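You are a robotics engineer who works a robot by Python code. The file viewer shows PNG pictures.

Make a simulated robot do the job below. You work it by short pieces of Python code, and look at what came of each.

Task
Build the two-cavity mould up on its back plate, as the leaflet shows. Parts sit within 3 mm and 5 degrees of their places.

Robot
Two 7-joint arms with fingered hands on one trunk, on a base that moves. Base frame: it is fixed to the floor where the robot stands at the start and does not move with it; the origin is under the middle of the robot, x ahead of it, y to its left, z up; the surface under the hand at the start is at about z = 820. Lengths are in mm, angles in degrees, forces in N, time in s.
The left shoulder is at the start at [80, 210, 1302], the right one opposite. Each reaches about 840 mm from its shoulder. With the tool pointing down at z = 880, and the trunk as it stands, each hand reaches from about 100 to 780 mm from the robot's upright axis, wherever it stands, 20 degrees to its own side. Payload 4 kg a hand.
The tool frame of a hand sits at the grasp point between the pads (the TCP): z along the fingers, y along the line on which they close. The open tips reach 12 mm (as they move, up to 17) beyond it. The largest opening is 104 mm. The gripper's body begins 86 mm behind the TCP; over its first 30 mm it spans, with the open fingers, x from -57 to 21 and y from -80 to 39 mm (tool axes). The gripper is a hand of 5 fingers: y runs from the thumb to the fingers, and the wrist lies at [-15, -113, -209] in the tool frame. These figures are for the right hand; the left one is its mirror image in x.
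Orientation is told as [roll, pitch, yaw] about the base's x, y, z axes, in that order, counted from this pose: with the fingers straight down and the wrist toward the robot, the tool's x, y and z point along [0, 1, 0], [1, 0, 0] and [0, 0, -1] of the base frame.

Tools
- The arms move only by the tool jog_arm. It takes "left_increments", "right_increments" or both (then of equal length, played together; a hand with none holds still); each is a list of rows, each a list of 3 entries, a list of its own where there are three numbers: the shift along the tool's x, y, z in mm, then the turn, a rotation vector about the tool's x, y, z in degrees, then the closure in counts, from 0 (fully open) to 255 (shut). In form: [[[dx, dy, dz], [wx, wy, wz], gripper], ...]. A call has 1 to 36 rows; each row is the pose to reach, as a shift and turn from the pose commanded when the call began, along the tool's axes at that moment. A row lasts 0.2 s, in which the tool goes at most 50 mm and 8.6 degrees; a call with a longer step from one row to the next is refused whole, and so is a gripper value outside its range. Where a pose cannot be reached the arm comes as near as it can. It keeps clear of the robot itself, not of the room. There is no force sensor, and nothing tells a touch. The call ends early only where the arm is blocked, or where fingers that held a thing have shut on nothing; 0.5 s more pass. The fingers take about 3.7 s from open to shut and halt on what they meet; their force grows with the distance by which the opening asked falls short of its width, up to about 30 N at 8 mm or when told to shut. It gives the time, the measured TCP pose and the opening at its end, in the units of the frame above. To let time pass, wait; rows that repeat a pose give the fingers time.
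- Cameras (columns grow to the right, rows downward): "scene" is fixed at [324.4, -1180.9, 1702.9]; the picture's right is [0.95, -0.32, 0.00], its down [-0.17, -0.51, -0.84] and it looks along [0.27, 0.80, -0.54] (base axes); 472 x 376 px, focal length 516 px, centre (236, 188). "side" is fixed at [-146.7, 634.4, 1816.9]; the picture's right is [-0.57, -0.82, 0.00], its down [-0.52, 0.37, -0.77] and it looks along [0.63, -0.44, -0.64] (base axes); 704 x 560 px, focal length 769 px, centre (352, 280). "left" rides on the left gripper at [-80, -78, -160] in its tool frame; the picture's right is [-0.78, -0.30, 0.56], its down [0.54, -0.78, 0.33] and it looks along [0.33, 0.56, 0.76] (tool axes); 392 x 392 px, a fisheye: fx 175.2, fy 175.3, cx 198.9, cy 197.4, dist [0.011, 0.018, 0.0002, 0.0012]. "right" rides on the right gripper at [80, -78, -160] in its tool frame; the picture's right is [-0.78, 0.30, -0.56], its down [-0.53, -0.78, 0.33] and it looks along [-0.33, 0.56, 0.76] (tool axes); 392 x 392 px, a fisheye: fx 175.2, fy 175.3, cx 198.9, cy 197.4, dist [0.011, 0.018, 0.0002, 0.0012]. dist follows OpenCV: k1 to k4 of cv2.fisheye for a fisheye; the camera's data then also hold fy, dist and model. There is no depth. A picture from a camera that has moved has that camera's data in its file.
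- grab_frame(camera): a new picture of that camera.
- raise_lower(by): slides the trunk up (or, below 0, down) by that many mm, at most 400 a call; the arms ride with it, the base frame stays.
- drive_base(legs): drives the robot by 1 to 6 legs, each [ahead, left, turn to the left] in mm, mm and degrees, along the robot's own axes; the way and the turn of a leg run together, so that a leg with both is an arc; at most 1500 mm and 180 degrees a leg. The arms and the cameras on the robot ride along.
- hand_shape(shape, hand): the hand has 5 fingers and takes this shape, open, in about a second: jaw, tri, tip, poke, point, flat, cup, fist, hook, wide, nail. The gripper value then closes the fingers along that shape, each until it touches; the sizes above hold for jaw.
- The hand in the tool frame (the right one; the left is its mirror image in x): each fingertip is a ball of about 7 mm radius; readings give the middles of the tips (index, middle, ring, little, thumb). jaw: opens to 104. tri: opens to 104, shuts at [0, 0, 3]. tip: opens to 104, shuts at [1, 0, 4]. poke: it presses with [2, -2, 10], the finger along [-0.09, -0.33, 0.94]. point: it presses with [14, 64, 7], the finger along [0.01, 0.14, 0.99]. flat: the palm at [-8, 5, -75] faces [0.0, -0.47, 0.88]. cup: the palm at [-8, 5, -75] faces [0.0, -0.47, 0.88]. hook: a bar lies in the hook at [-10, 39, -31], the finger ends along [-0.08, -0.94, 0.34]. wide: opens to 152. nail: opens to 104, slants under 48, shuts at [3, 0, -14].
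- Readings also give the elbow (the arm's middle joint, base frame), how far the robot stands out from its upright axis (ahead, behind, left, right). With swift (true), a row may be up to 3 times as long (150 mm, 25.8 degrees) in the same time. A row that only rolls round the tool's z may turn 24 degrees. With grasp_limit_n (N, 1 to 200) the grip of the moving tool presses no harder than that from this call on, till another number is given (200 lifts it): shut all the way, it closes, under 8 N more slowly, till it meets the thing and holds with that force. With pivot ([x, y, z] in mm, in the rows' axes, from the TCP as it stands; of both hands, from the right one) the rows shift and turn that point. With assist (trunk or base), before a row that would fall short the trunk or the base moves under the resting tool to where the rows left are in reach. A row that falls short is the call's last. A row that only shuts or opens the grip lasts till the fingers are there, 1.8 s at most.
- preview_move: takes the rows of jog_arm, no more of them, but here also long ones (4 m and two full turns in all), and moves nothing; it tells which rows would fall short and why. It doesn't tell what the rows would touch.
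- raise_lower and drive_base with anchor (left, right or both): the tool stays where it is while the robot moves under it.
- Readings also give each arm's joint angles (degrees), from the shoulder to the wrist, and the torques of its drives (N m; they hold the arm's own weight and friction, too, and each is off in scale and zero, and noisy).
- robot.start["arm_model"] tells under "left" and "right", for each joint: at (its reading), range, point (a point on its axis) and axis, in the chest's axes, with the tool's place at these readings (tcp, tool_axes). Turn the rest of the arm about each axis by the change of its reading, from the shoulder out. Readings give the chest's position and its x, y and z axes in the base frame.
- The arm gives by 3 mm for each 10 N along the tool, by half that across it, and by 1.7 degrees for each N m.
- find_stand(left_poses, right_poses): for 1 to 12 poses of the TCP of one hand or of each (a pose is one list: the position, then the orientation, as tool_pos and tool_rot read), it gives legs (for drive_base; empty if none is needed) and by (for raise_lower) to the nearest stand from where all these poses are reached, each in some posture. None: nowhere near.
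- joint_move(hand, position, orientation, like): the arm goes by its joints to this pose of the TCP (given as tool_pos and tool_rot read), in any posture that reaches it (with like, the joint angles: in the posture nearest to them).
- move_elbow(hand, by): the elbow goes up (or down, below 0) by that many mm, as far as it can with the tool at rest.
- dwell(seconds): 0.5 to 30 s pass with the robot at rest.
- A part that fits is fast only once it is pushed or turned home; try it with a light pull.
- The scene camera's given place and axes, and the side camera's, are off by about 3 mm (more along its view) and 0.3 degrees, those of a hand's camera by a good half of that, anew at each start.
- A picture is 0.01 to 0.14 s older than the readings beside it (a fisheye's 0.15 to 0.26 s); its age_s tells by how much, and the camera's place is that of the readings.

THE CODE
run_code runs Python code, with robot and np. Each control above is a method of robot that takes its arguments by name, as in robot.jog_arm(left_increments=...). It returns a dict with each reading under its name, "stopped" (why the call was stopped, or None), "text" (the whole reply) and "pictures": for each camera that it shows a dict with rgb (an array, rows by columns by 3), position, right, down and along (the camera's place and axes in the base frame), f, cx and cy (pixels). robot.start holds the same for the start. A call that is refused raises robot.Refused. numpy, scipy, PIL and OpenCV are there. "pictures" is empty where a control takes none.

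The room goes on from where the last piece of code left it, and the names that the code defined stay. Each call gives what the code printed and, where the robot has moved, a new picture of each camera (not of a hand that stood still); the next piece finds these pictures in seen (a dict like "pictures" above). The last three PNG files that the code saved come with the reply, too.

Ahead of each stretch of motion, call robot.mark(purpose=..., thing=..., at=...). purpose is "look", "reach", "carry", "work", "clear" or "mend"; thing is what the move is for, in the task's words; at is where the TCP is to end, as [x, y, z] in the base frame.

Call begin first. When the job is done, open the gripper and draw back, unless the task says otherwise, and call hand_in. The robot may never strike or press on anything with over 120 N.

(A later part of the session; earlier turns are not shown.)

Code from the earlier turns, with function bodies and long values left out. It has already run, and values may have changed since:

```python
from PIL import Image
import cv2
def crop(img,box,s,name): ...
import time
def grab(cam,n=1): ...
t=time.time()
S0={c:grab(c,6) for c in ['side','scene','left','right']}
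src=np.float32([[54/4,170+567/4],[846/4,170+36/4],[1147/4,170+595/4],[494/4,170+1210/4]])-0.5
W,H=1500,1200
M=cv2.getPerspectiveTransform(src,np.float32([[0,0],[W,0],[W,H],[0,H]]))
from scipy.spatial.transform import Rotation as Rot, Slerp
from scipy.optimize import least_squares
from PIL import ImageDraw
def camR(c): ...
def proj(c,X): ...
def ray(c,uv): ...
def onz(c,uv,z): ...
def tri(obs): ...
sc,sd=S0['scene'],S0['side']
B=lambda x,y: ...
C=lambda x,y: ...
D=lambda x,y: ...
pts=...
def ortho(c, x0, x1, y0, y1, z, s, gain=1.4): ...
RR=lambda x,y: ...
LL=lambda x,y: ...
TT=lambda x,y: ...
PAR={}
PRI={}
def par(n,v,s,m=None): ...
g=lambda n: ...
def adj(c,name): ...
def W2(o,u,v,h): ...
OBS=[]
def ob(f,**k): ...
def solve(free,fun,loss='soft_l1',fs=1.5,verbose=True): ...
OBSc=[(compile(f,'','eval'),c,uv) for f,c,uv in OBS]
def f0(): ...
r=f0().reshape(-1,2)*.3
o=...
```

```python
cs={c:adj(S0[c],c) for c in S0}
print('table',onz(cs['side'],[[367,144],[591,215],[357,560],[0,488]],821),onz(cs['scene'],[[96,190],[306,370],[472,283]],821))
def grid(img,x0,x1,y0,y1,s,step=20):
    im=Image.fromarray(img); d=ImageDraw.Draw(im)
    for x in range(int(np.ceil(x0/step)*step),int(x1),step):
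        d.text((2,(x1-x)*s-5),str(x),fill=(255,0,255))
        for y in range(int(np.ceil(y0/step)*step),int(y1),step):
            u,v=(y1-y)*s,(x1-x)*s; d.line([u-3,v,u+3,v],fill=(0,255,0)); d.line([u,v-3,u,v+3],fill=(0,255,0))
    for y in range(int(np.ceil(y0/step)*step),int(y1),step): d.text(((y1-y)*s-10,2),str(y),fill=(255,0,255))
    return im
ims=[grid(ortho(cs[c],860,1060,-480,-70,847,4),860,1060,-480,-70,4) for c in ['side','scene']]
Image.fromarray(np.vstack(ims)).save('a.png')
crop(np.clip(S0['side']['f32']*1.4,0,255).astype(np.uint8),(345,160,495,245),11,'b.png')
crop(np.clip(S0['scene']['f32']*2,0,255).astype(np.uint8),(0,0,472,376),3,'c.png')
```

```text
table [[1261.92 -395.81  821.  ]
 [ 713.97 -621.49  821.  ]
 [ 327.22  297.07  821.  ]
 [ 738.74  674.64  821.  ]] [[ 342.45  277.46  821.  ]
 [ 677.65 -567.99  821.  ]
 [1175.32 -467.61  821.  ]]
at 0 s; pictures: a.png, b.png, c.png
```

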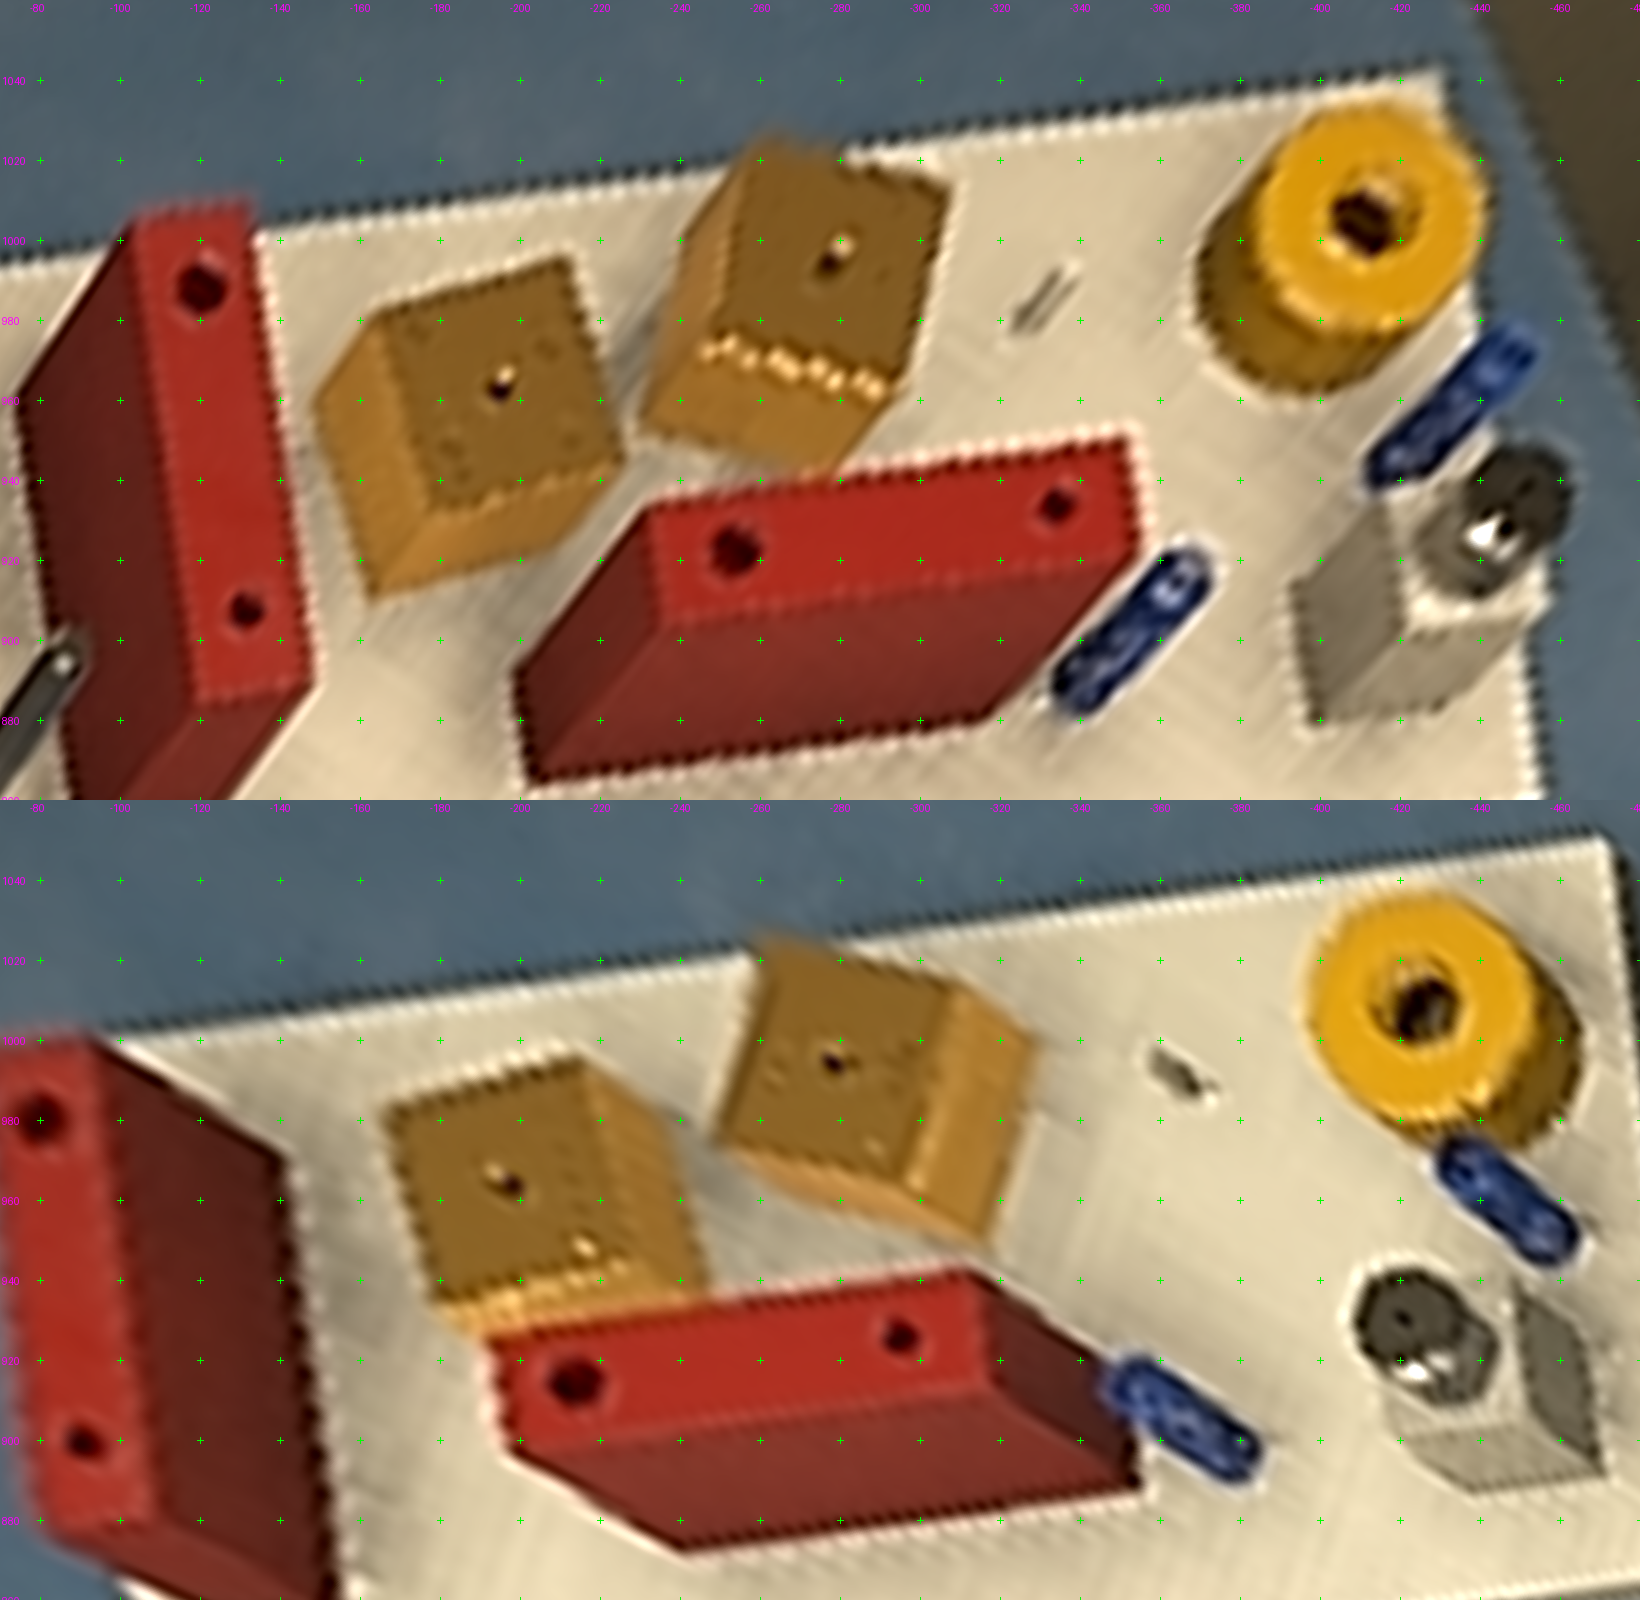

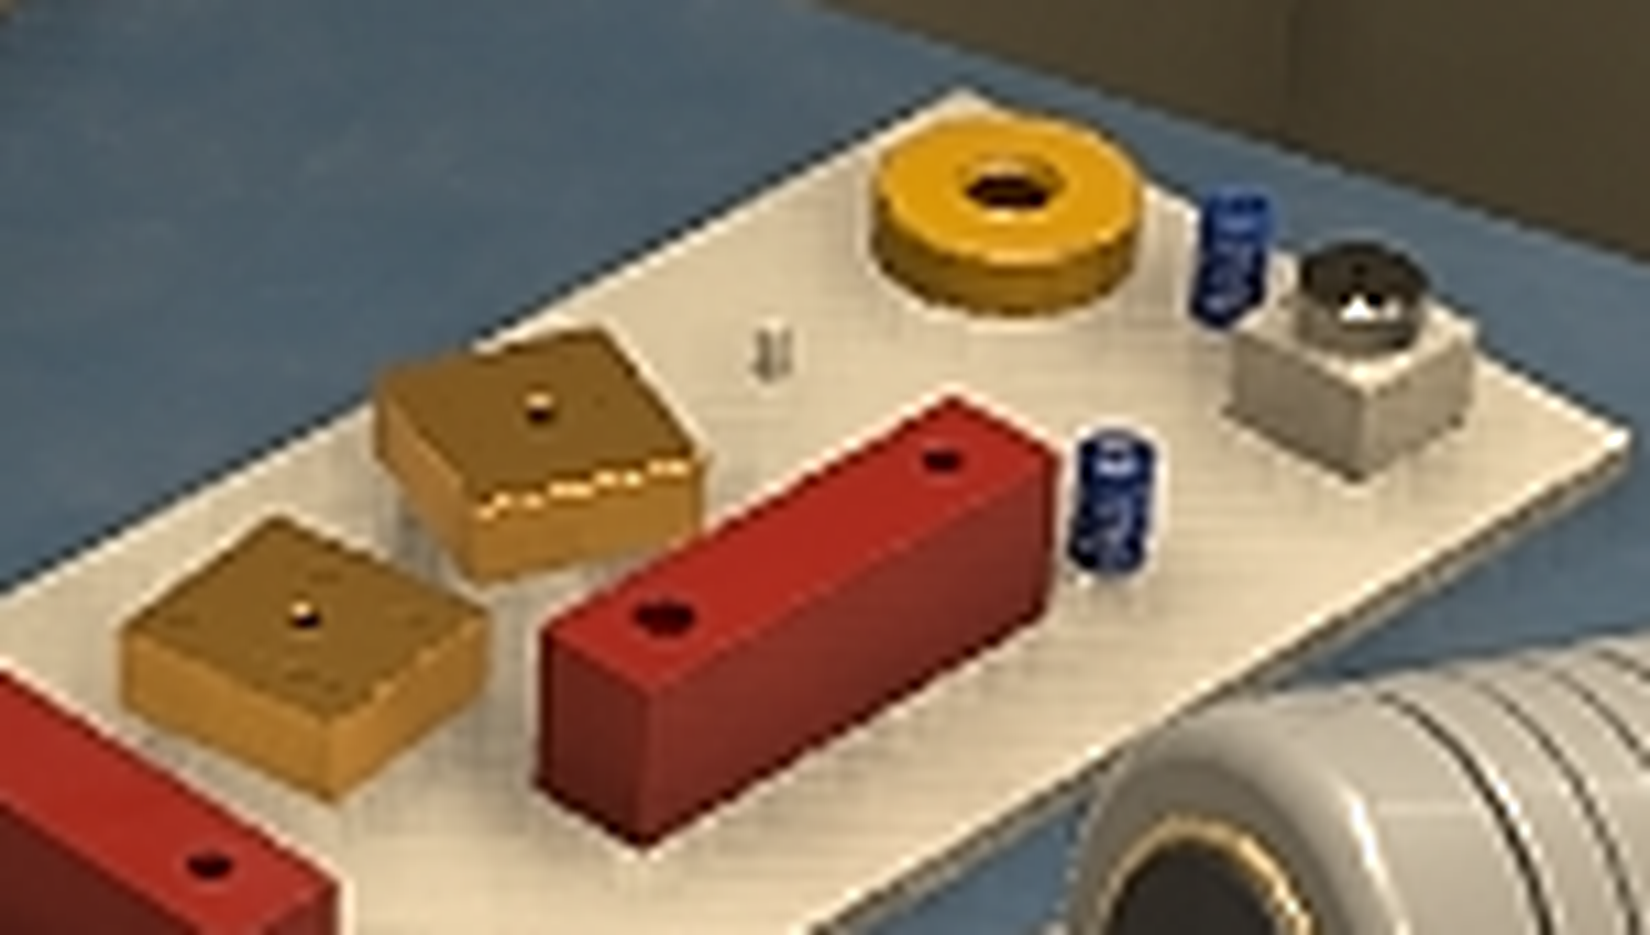

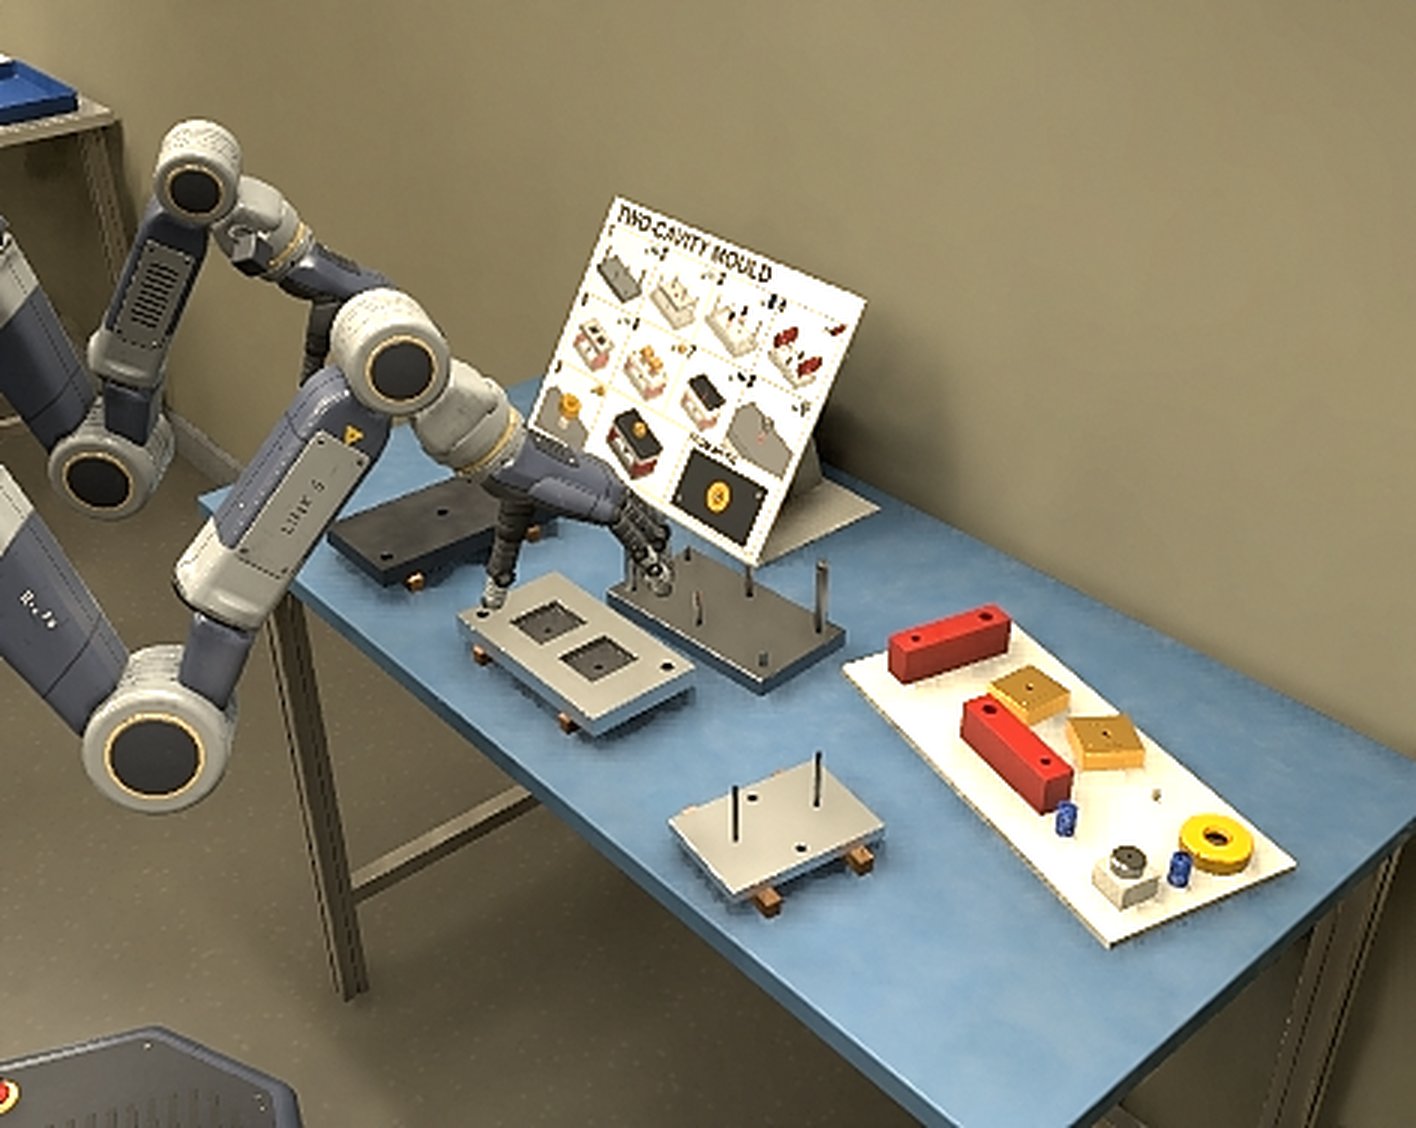

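```python
from scipy.ndimage import map_coordinates
P1={k:v.copy() for k,v in PAR.items()}
zt=821
def opose(n,x,y,z,a): par('o_'+n,[x,y,z,0,0,a],[20,20,5,.01,.01,10])
opose('bp',*P1['bp'][:2],zt,P1['bp'][2]); opose('cav',*P1['cav'][:2],836.4,P1['cav'][2]); opose('top',*P1['top'][:2],836.4,P1['top'][2]); opose('ej',*P1['ej'][:2],835,P1['ej'][2])
opose('r1',*P1['r1'][:2],826.5,7.7);opose('r2',*P1['r2'][:2],826.5,97.9)
opose('i1',964.5,-196,826.5,15);opose('i2',994,-278,826.5,-15);opose('ring',1013,-419,826,0);opose('bush',919.6,-433.8,850,0);opose('s1',909.2,-359.3,826,0);opose('s2',964.8,-439.7,826,0)
opose('stand',919.6,-433.8,826,8)
for n,v in dict(d_bp=[110,60,16],d_cav=[110,60,18],d_top=[110,60,19],d_ej=[74,50,10],d_r=[60,15,40],d_i=[26,26,20],d_stand=[18,18,24],d_pil=[6,79],d_mid=[4,36],d_dow=[4,14],d_ep=[2.5,56.5],
   d_ring=[28,17,10],d_bush=[13,12,6,18],d_s=[7.5,28],h_big=7,h_mid=5,h_dow=5,h_ep=3.5,h_c=7,d_pk=[26.7,10]).items(): par(n,v,2)
def Tof(p):
    T=np.eye(4); T[:3,:3]=Rot.from_euler('xyz',p[3:6],degrees=True).as_matrix(); T[:3,3]=p[:3]; return T
def pof(T): return np.r_[T[:3,3],Rot.from_matrix(T[:3,:3]).as_euler('xyz',degrees=True)]
R0=np.array([[0,1,0],[1,0,0],[0,0,-1.]])
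def Ttool(pos,rot):
    T=Tof(np.r_[pos,rot]); T[:3,:3]=T[:3,:3]@R0; return T
def ptool(T):
    return np.r_[T[:3,3],Rot.from_matrix(T[:3,:3]@R0.T).as_euler('xyz',degrees=True)]
inv=np.linalg.inv
def prims(k):
    pu,pv,mv,eu=g('pu'),g('pv'),g('mv'),g('eu'); o=[]
    if k=='bp':
        d=PAR['d_bp']; o=[('box',d)]
        for s in(1,-1): o+=[('pin',(s*pu,s*pv,d[2],*PAR['d_pil'])),('pin',(0,s*mv,d[2],*PAR['d_mid'])),('pin',(s*pu,-s*pv,d[2],*PAR['d_dow']))]
    if k=='ej':
        d=PAR['d_ej']; o=[('box',d)]
        for s in(1,-1): o+=[('pin',(s*eu,0,d[2],*PAR['d_ep'])),('hole',(0,s*mv,d[2],g('h_mid')))]
    if k=='cav':
        d=PAR['d_cav']; o=[('box',d)]
        for s in(1,-1): o+=[('hole',(s*pu,s*pv,d[2],g('h_big'))),('rect',(s*eu,0,d[2],g('d_pk')))]
    if k=='top':
        d=PAR['d_top']; o=[('box',d),('hole',(0,0,d[2],g('h_c')))]
        for s in(1,-1): o+=[('hole',(s*pu,s*pv,d[2],g('h_big')))]
    if k in('r1','r2'):
        d=PAR['d_r']; o=[('box',d),('hole',(pv,0,d[2],g('h_big'))),('hole',(-pv,0,d[2],g('h_dow')))]
    if k in('i1','i2'): o=[('box',PAR['d_i'])]
    if k=='stand': o=[('box',PAR['d_stand'])]
    if k=='ring': d=PAR['d_ring']; o=[('cyl',(0,0,0,d[0],d[1]))]
    if k=='bush': d=PAR['d_bush']; o=[('cyl',(0,0,0,d[0],d[1])),('cyl',(0,0,-d[3],d[2],d[3]))]
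    if k in('s1','s2'): o=[('cyl',(0,0,0,*PAR['d_s']))]
    return o
def seg(a,b,n,m=.06):
    t=np.linspace(m,1-m,n)[:,None]; a=np.array(a,float); b=np.array(b,float); return a+(b-a)*t,np.tile((b-a)/np.linalg.norm(b-a),(n,1))
def circ(x,y,z,r,n,a0=0,a1=2*np.pi):
    a=a0+(np.arange(n)+.5)/n*(a1-a0); return np.c_[x+r*np.cos(a),y+r*np.sin(a),np.full(n,z)],np.c_[-np.sin(a),np.cos(a),np.zeros(n)]
def samples(k,T,cp):
    cl=(inv(T)@np.r_[cp,1])[:3]; out=[]; big=k in('bp','cav','top','ej','r1','r2')
    for ty,d in prims(k):
        if ty=='box':
            a,b,h=d; cr=[(a,b),(-a,b),(-a,-b),(a,-b)]
            for i in range(4):
                p,q=cr[i],cr[(i+1)%4]; n=(16 if i%2==0 else (5 if k[0]=='r' else 12)) if big else 8
                m=.06 if n>8 else .15
                out+=[seg((*p,h),(*q,h),n,m),seg((*p,0),(*q,0),n,m),seg((*p,0),(*p,h),4 if k[0]=='r' else 2,.3)]
        if ty=='rect':
            x,y,z,a=d; cr=[(x+a,y+a,z),(x-a,y+a,z),(x-a,y-a,z),(x+a,y-a,z)]
            for i in range(4): out.append(seg(cr[i],cr[(i+1)%4],6,.15))
        if ty=='hole': out.append(circ(*d,12))
        if ty in('pin','cyl'):
            x,y,z,r,h=d; an=np.arctan2(cl[1]-y,cl[0]-x); be=np.arccos(min(1,r/np.hypot(cl[1]-y,cl[0]-x)))
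            for s in(1,-1):
                px,py=x+r*np.cos(an+s*be),y+r*np.sin(an+s*be); out.append(seg((px,py,z),(px,py,z+h),6 if ty=='pin' else 4,.15))
            if ty=='cyl':
                out+=[circ(x,y,z+h,r,10,an+be,an+2*np.pi-be),circ(x,y,z,r,10,an-be,an+be)]
                if k=='ring': out.append(circ(x,y,z+h,r,10,an-be,an+be))
    X=np.vstack([o[0] for o in out]); Tn=np.vstack([o[1] for o in out])
    return X@T[:3,:3].T+T[:3,3],Tn@T[:3,:3].T
def hidden(X,cp,k,T,e=.4):
    Ti=inv(T); A=X@Ti[:3,:3].T+Ti[:3,3]; Dv=(Ti@np.r_[cp,1])[:3]-A; Dv[np.abs(Dv)<1e-9]=1e-9; h=np.zeros(len(X),bool)
    for ty,d in prims(k):
        if ty=='box':
            lo=np.array([-d[0]+e,-d[1]+e,e]); hi=np.array([d[0]-e,d[1]-e,d[2]-e]); t1=(lo-A)/Dv; t2=(hi-A)/Dv
            h|=np.maximum(np.minimum(t1,t2).max(1),0)<np.minimum(np.maximum(t1,t2).min(1),1)
        if ty in('pin','cyl'):
            x,y,z,r,hh=d; a=(Dv[:,:2]**2).sum(1); q=A[:,:2]-[x,y]; b=(q*Dv[:,:2]).sum(1); c=(q**2).sum(1)-(r-e)**2; ds=b*b-a*c; sq=np.sqrt(np.maximum(ds,0))
            t1=(z+e-A[:,2])/Dv[:,2]; t2=(z+hh-e-A[:,2])/Dv[:,2]
            h|=(ds>0)&(np.maximum(np.maximum((-b-sq)/a,np.minimum(t1,t2)),0)<np.minimum(np.minimum((-b+sq)/a,np.maximum(t1,t2)),1))
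    return h
VIEWS={}
CUR={k:'o_'+k for k in['bp','cav','top','ej','r1','r2','i1','i2','ring','bush','s1','s2','stand']}
def addview(name,c,cam,masks=(),use=None):
    v=dict(name=name,c=c,cam=cam,objs=dict(CUR),masks=list(masks),use=use,meas={}); VIEWS[name]=v
    if cam in('left','right'): par('v_'+name,[0]*6,[.3,.3,.3,.08,.08,.08])
    return v
def vcam(v):
    c=adj(v['c'],v['cam'])
    if 'v_'+v['name'] in PAR:
        PAR['cam_tmp']=PAR['v_'+v['name']]; c=adj(c,'tmp')
    return c
def vis(v,k,c=None):
    c=c or vcam(v); X,Tn=samples(k,Tof(PAR[v['objs'][k]]),c['position']); ok=np.ones(len(X),bool)
    for k2,n in v['objs'].items(): ok&=~hidden(X,c['position'],k2,Tof(PAR[n]))
    uv=proj(c,X); t=proj(c,X+Tn*.1)-uv; t/=np.linalg.norm(t,axis=1,keepdims=True)+1e-12
    H,W=c['rgb'].shape[:2]; ok&=(uv[:,0]>4)&(uv[:,0]<W-4)&(uv[:,1]>4)&(uv[:,1]<H-4)
    if c.get('model')=='fisheye': ok&=np.hypot(uv[:,0]-c['cx'],uv[:,1]-c['cy'])<198
    if v['masks']:
        m=np.zeros((H,W),np.uint8)
        for pl in v['masks']: cv2.fillPoly(m,[np.int32(pl)],1)
        ok&=m[np.clip(uv[:,1].astype(int),0,H-1),np.clip(uv[:,0].astype(int),0,W-1)]==0
    return ok,uv,t
def measure(v,rng=2.0,thr=4,only=None):
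    c=vcam(v); im=v['c'].get('f32',v['c']['rgb']).astype(float)
    if 'spl' not in v:
        from scipy.ndimage import spline_filter
        v['spl']=[spline_filter(im[...,i],3) for i in range(3)]
    for k in (only or v['use'] or v['objs']):
        ok,uv,t=vis(v,k,c); idx=np.where(ok)[0]
        if not len(idx): v['meas'].pop(k,None); continue
        uv,t=uv[idx],t[idx]; n=np.c_[-t[:,1],t[:,0]]; s=np.arange(-rng-.5,rng+.51,.1)
        Q=uv[:,None,None]+n[:,None,None]*s[None,:,None,None]+t[:,None,None]*np.array([-1,-.5,0,.5,1])[None,None,:,None]-.5
        pr=np.stack([map_coordinates(v['spl'][i],[Q[...,1],Q[...,0]],order=3,prefilter=False).mean(2) for i in range(3)],-1)
        gr=np.linalg.norm(pr[:,10:]-pr[:,:-10],axis=-1); ss=s[5:-5]
        pk=np.zeros_like(gr,bool); pk[:,1:-1]=(gr[:,1:-1]>=gr[:,:-2])&(gr[:,1:-1]>=gr[:,2:])
        scv=gr*pk*np.exp(-.5*(ss/(rng*.6))**2); j=scv.argmax(1); ar=np.arange(len(j)); good=(gr[ar,j]>thr)&pk[ar,j]
        w=np.clip(gr[ar,j]/15,0,1)
        v['meas'][k]=(idx[good],(uv+n*ss[j][:,None])[good],n[good],w[good])
SIG=dict(scene=.35,side=.35,left=.5,right=.35)
def resid(vs,free=None):
    out=[]
    for v in vs:
        c=vcam(v)
        for k,(idx,m,n,w) in v['meas'].items():
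            key=(c['position'].tobytes(),c['right'].tobytes(),c['down'].tobytes(),PAR[v['objs'][k]].tobytes(),np.concatenate([np.array(d,float) for _,d in prims(k)]).tobytes(),m.tobytes())
            ch=v.setdefault('cache',{}).setdefault(k,{})
            if key not in ch:
                if len(ch)>200: ch.clear()
                X,_=samples(k,Tof(PAR[v['objs'][k]]),c['position']); ch[key]=((proj(c,X[idx])-m)*n).sum(1)*w/SIG[v['cam']]
            out.append(ch[key])
    return np.concatenate(out)
def fit(vs,free,rngs=(2.5,1.5,1.2),old=(),extra=None):
    for i,r in enumerate(rngs):
        for v in vs: measure(v,r)
        f=(lambda:resid(list(vs)+list(old))) if extra is None else (lambda:np.r_[resid(list(vs)+list(old)),extra()])
        solve(free,f,'cauchy',1.5,verbose=i==len(rngs)-1)
    for v in vs:
        if v['meas']: r=resid([v]); print(v['name'],len(r),'mad px',round(np.median(np.abs(r))*SIG[v['cam']],2))
def show(v,box,s,name=None,gain=1.5,dots=True):
    im=Image.fromarray(np.clip(v['c'].get('f32',v['c']['rgb'])*gain,0,255).astype(np.uint8)).crop(box); im=im.resize((im.width*s,im.height*s),Image.BICUBIC); d=ImageDraw.Draw(im)
    if dots:
      for k in (v['use'] or v['objs']):
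        ok,uv,t=vis(v,k)
        for p,tt in zip((uv[ok]-box[:2])*s,t[ok]): d.line([*(p-tt*3),*(p+tt*3)],fill=(0,255,0))
      for pl in v['masks']: d.polygon([tuple((np.array(p)-box[:2])*s) for p in pl],outline=(255,255,0))
    for x in range((box[0]//20+1)*20,box[2],20): d.text(((x-box[0])*s,0),'|%d'%x,fill=(255,0,255))
    for y in range((box[1]//20+1)*20,box[3],20): d.text((0,(y-box[1])*s-5),'-%d'%y,fill=(255,0,255))
    if name: im.save(name)
    return im
V0=[addview('scene0',S0['scene'],'scene',[[(60,100),(160,120),(226,168),(227,201),(210,199),(200,180),(178,180),(171,205),(158,205),(163,165),(140,165),(110,175),(60,190)]]),
addview('side0',S0['side'],'side',[[(360,300),(385,265),(440,215),(524,215),(520,440),(455,440),(452,362),(436,362),(428,304),(385,316),(368,314)]]),
addview('right0',S0['right'],'right',[[(196,184),(212,170),(245,163),(392,240),(392,392),(200,392),(190,260),(225,215),(198,198)]]),
addview('left0',S0['left'],'left',[[(100,170),(160,162),(200,178),(200,192),(168,212),(186,226),(205,255),(232,268),(232,292),(195,286),(100,260)]])]
DIMS=['pu','pv','mv','eu']+[n for n in PAR if n[:2] in('d_','h_')]
CAMS=['cam_scene','cam_side','cam_left','cam_right']
def lev():
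    z=lambda k:PAR['o_'+k][2]
    return np.array([z(k)-z('r1') for k in['r2','i1','i2','ring','s1','s2','stand']]+[z('cav')-z('top'),z('cav')-z('ej'),z('bush')-z('stand')-PAR['d_stand'][2]])/.1
for k in['r1','r2','i1','i2','ring','s1','s2','stand']: PAR['o_'+k][2]=826
PAR['o_ej'][2]=PAR['o_cav'][2]=PAR['o_top'][2]=836
t=time.time(); fit(V0,CAMS+DIMS+list(CUR.values()),extra=lev); print(time.time()-t)
show(V0[0],(140,170,440,325),5,'a.png');show(V0[1],(200,150,550,530),4,'b.png');show(V0[2],(0,90,250,250),6,'c.png')
```

```text
cam_scene [ 0.51 -0.81 -0.35 -0.05  0.34 -0.22] +- [1.79 1.51 2.96 0.05 0.07 0.06]
cam_side [-1.64  2.64  2.7  -0.06  0.   -0.06] +- [1.63 1.29 2.78 0.05 0.07 0.06]
cam_left [ 0.58  1.69  2.49 -0.01  0.01 -0.12] +- [0.94 0.94 1.19 0.07 0.08 0.07]
cam_right [ 1.95 -0.54 -0.02  0.03  0.01  0.25] +- [0.94 0.92 1.11 0.08 0.06 0.07]
pu [92.72] +- [0.22]
pv [39.82] +- [0.12]
mv [35.94] +- [0.15]
eu [40.] +- [0.13]
d_bp [109.94  59.82  17.59] +- [0.27 0.17 0.24]
d_cav [110.06  60.08  19.52] +- [0.25 0.16 0.19]
d_top [109.69  59.86  21.69] +- [0.28 0.16 0.22]
d_ej [73.65 50.25 11.01] +- [0.2  0.16 0.24]
d_r [59.5  14.76 38.75] +- [0.17 0.08 0.16]
d_i [26.53 25.55 20.16] +- [0.14 0.12 0.22]
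d_stand [18.38 17.97 22.96] +- [0.2  0.18 0.22]
d_pil [ 5.9 79. ] +- [0.11 2.  ]
d_mid [ 3.39 36.  ] +- [0.12 2.  ]
d_dow [ 3.78 14.  ] +- [0.13 2.  ]
d_ep [ 2.29 56.5 ] +- [0.13 2.  ]
d_ring [28.92 14.08 10.  ] +- [0.13 0.27 2.  ]
d_bush [12.99 11.62  6.   18.  ] +- [0.16 0.4  2.   2.  ]
d_s [ 7.35 24.69] +- [0.11 0.3 ]
h_big [5.68] +- [0.07]
h_mid [3.54] +- [0.15]
h_dow [3.7] +- [0.14]
h_ep [3.5] +- [2.]
h_c [5.89] +- [0.17]
d_pk [26.96 10.  ] +- [0.11 2.  ]
o_bp [746.01  29.14 819.25   0.    -0.   -64.3 ] +- [1.32 1.14 1.11 0.01 0.01 0.09]
o_cav [585.43   5.07 834.52   0.     0.   -67.71] +- [1.17 1.02 1.07 0.01 0.01 0.09]
o_top [511.72 280.53 834.52  -0.     0.    21.82] +- [1.27 1.24 1.07 0.01 0.01 0.1 ]
o_ej [ 680.14 -290.12  834.54   -0.      0.     12.89] +- [1.24 1.17 1.07 0.01 0.01 0.14]
o_r1 [ 924.71 -111.37  828.16   -0.      0.      7.78] +- [1.55 1.28 1.11 0.01 0.01 0.15]
o_r2 [ 905.73 -276.23  828.16   -0.     -0.     98.03] +- [1.52 1.33 1.11 0.01 0.01 0.16]
o_i1 [ 963.58 -196.44  827.32    0.      0.     16.02] +- [1.63 1.35 1.13 0.01 0.01 0.44]
o_i2 [ 994.15 -278.94  827.49   -0.      0.    -14.17] +- [1.69 1.42 1.14 0.01 0.01 0.41]
o_ring [1012.54 -419.77  828.12   -0.     -0.      0.  ] +- [ 1.75  1.57  1.11  0.01  0.01 10.  ]
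o_bush [ 918.73 -434.62  851.11   -0.      0.      0.  ] +- [ 1.6   1.5   1.09  0.01  0.01 10.  ]
o_s1 [ 908.92 -360.74  828.23    0.     -0.     -0.  ] +- [ 1.56  1.42  1.11  0.01  0.01 10.  ]
o_s2 [ 964.22 -440.88  828.16    0.     -0.     -0.  ] +- [ 1.68  1.55  1.11  0.01  0.01 10.  ]
o_stand [ 918.94 -434.51  828.15   -0.     -0.      7.9 ] +- [1.6  1.5  1.11 0.01 0.01 0.65]
scene0 943 mad px 0.1
side0 871 mad px 0.1
right0 784 mad px 0.11
left0 910 mad px 0.27
12.527492046356201
at 0 s; pictures: a.png, b.png, c.png
```

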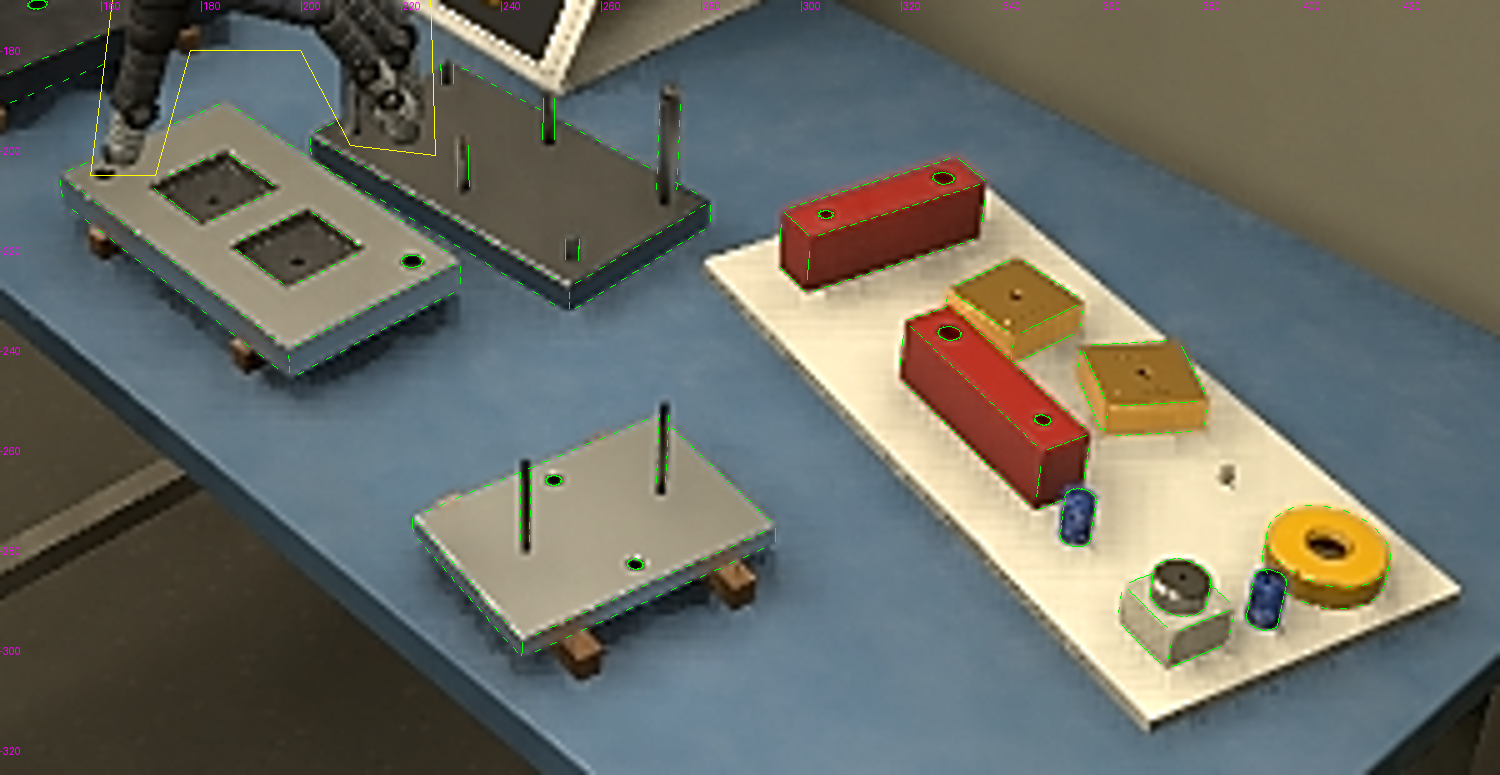

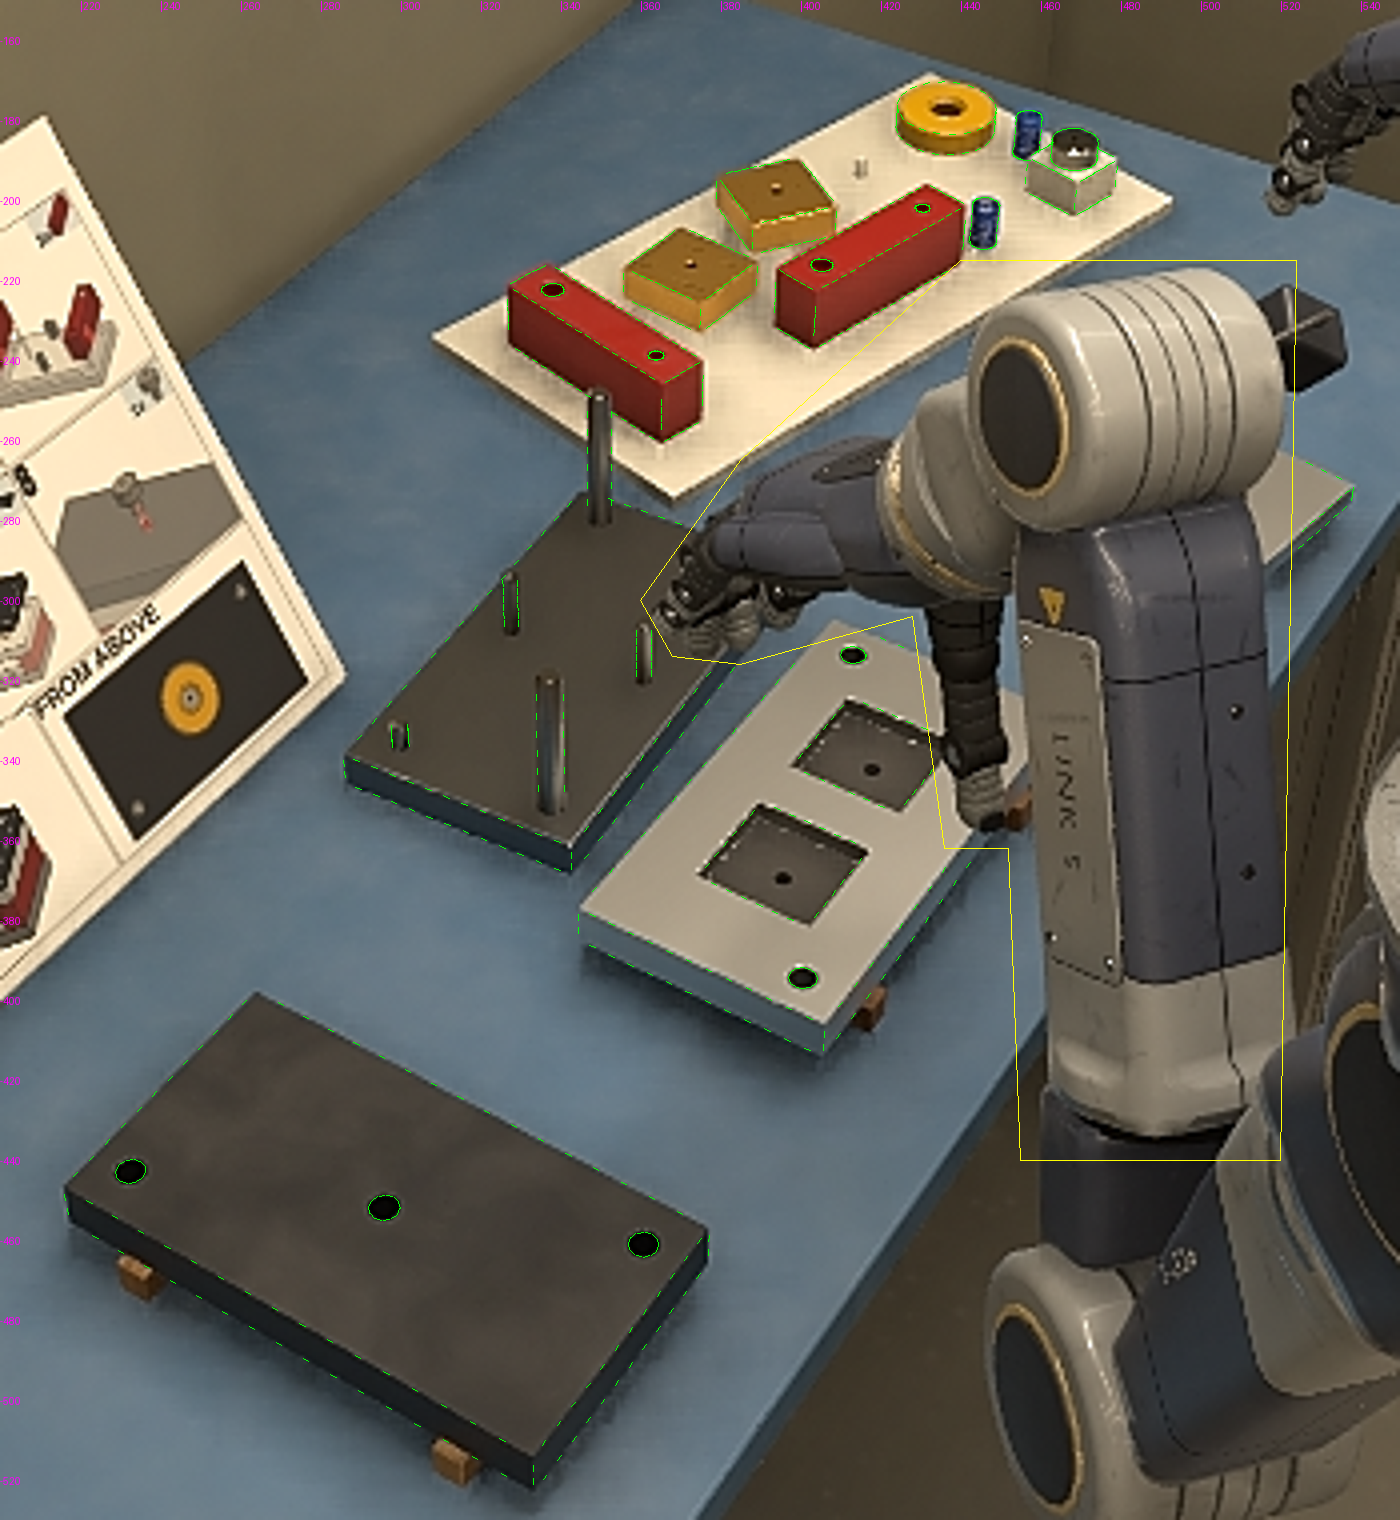

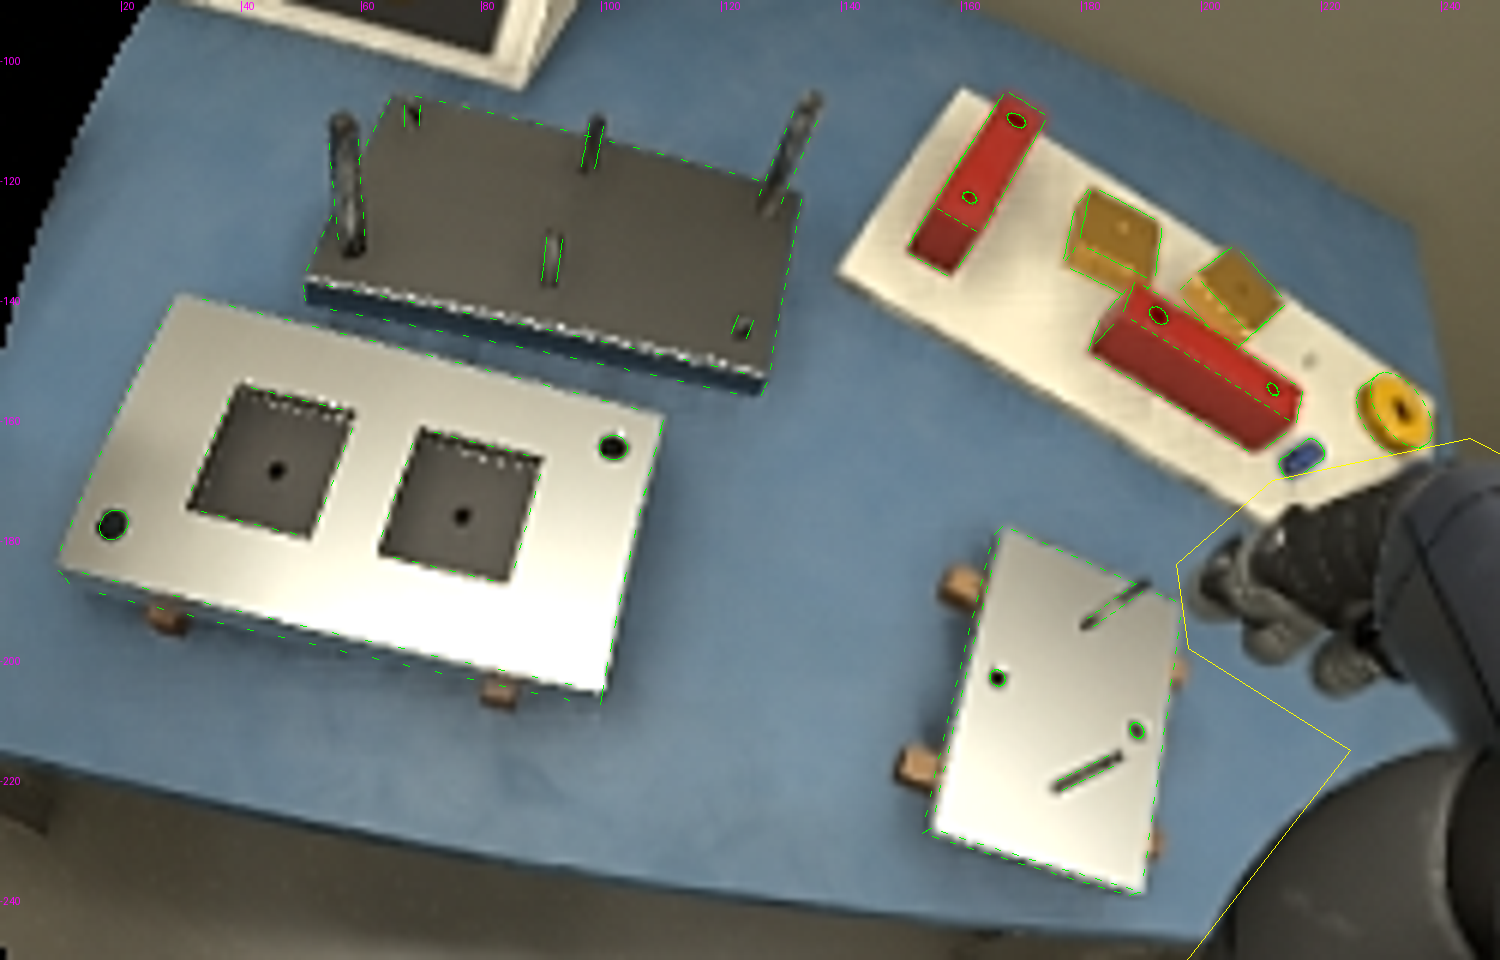

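```python
import inspect
GAM=2.2
def measure(v,rng=2.0,thr=4,only=None):
    c=vcam(v); im=v['c'].get('f32',v['c']['rgb']).astype(float)
    if v.get('gam')!=GAM:
        from scipy.ndimage import spline_filter
        v['spl']=[spline_filter((im[...,i]/255)**GAM,3) for i in range(3)]; v['gam']=GAM
    for k in (only or v['use'] or v['objs']):
        ok,uv,t=vis(v,k,c); idx=np.where(ok)[0]
        if not len(idx): v['meas'].pop(k,None); continue
        uv,t=uv[idx],t[idx]; n=np.c_[-t[:,1],t[:,0]]; s=np.arange(-rng-.5,rng+.51,.1)
        Q=uv[:,None,None]+n[:,None,None]*s[None,:,None,None]+t[:,None,None]*np.array([-1,-.5,0,.5,1])[None,None,:,None]-.5
        pr=np.stack([map_coordinates(v['spl'][i],[Q[...,1],Q[...,0]],order=3,prefilter=False).mean(2) for i in range(3)],-1)
        gr=np.linalg.norm(pr[:,10:]-pr[:,:-10],axis=-1); ss=s[5:-5]
        pg=np.clip(pr,0,None)**(1/GAM)*255; gg=np.linalg.norm(pg[:,10:]-pg[:,:-10],axis=-1)
        pk=np.zeros_like(gr,bool); pk[:,1:-1]=(gr[:,1:-1]>=gr[:,:-2])&(gr[:,1:-1]>=gr[:,2:])
        scv=gg*pk*np.exp(-.5*(ss/(rng*.6))**2); j=scv.argmax(1); ar=np.arange(len(j)); good=(gg[ar,j]>thr)&pk[ar,j]
        w=np.clip(gg[ar,j]/15,0,1)
        v['meas'][k]=(idx[good],(uv+n*ss[j][:,None])[good],n[good],w[good])
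fit(V0,CAMS+DIMS+list(CUR.values()),rngs=(1.5,1.2),extra=lev)
for nm,ps in dict(all=[[680,-290,840,0,0,103],[746,29,840,0,0,26],[909,-361,845,0,0,8],[964,-441,845,0,0,-60],[925,-111,850,0,0,-82],[786,-55,950,0,0,-64],[706,113,950,0,0,116],[585,5,845,0,0,22],[1012,-420,835,0,0,20],[994,-279,840,0,0,-14]]).items():
    print(robot.find_stand(right_poses=ps,left_poses=[[512,280,845,0,0,-68],[746,29,940,0,0,26]])['text'])
```

```text
cam_scene [ 0.21 -0.16 -0.08 -0.07  0.31 -0.19] +- [1.79 1.51 2.96 0.05 0.07 0.06]
cam_side [-0.93  2.6   3.41 -0.07  0.02 -0.06] +- [1.63 1.28 2.78 0.05 0.07 0.06]
cam_left [-0.08  1.8   3.21 -0.03 -0.13 -0.06] +- [0.94 0.94 1.18 0.07 0.08 0.07]
cam_right [ 2.24 -0.31  0.3  -0.   -0.01  0.26] +- [0.94 0.92 1.11 0.08 0.06 0.07]
pu [92.76] +- [0.22]
pv [39.77] +- [0.12]
mv [35.84] +- [0.15]
eu [40.09] +- [0.13]
d_bp [109.95  59.88  17.9 ] +- [0.27 0.17 0.24]
d_cav [109.69  59.8   19.72] +- [0.25 0.15 0.19]
d_top [109.73  59.84  21.87] +- [0.28 0.16 0.22]
d_ej [73.5  49.93 11.49] +- [0.2  0.16 0.25]
d_r [59.65 14.91 39.23] +- [0.17 0.08 0.16]
d_i [26.72 25.81 20.19] +- [0.13 0.12 0.19]
d_stand [18.27 17.9  23.22] +- [0.2  0.18 0.22]
d_pil [ 5.96 79.  ] +- [0.11 2.  ]
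d_mid [ 3.5 36. ] +- [0.12 2.  ]
d_dow [ 3.81 14.  ] +- [0.13 2.  ]
d_ep [ 2.66 56.5 ] +- [0.13 2.  ]
d_ring [29.05 14.45 10.  ] +- [0.14 0.27 2.  ]
d_bush [13.27 11.46  6.   18.  ] +- [0.16 0.4  2.   2.  ]
d_s [ 7.6  24.93] +- [0.11 0.3 ]
h_big [5.95] +- [0.07]
h_mid [4.14] +- [0.15]
h_dow [3.89] +- [0.14]
h_ep [3.5] +- [2.]
h_c [6.06] +- [0.17]
d_pk [27.32 10.  ] +- [0.11 2.  ]
o_bp [746.13  28.64 819.24   0.     0.   -64.25] +- [1.32 1.14 1.11 0.01 0.01 0.09]
o_cav [585.65   4.54 834.3    0.     0.   -67.69] +- [1.17 1.02 1.07 0.01 0.01 0.09]
o_top [512.02 279.84 834.29  -0.     0.    21.84] +- [1.26 1.24 1.07 0.01 0.01 0.1 ]
o_ej [ 680.25 -290.63  834.32    0.      0.     12.92] +- [1.23 1.17 1.07 0.01 0.01 0.14]
o_r1 [ 924.78 -111.77  828.07    0.     -0.      7.82] +- [1.55 1.27 1.11 0.01 0.01 0.15]
o_r2 [ 905.81 -276.6   828.07   -0.     -0.     98.06] +- [1.52 1.33 1.11 0.01 0.01 0.16]
o_i1 [ 963.58 -196.87  827.65    0.      0.     15.99] +- [1.63 1.35 1.12 0.01 0.01 0.43]
o_i2 [ 994.06 -279.25  827.99   -0.      0.    -14.02] +- [1.69 1.42 1.11 0.01 0.01 0.41]
o_ring [1012.65 -419.99  828.03   -0.     -0.     -0.  ] +- [ 1.75  1.57  1.11  0.01  0.01 10.  ]
o_bush [ 918.82 -435.03  851.31   -0.      0.      0.  ] +- [ 1.6   1.5   1.09  0.01  0.01 10.  ]
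o_s1 [ 909.01 -361.06  828.19    0.     -0.      0.  ] +- [ 1.56  1.42  1.11  0.01  0.01 10.  ]
o_s2 [ 964.35 -441.03  828.06    0.     -0.      0.  ] +- [ 1.68  1.55  1.11  0.01  0.01 10.  ]
o_stand [ 918.99 -434.8   828.08   -0.     -0.      8.07] +- [1.6  1.5  1.11 0.01 0.01 0.65]
scene0 945 mad px 0.1
side0 870 mad px 0.1
right0 782 mad px 0.11
left0 888 mad px 0.13
legs: [[450.0, -75.0, 0.0], [0.0, 0.0, 15.0]]
by: 0.0
at 0 s; pictures: scene, side
```

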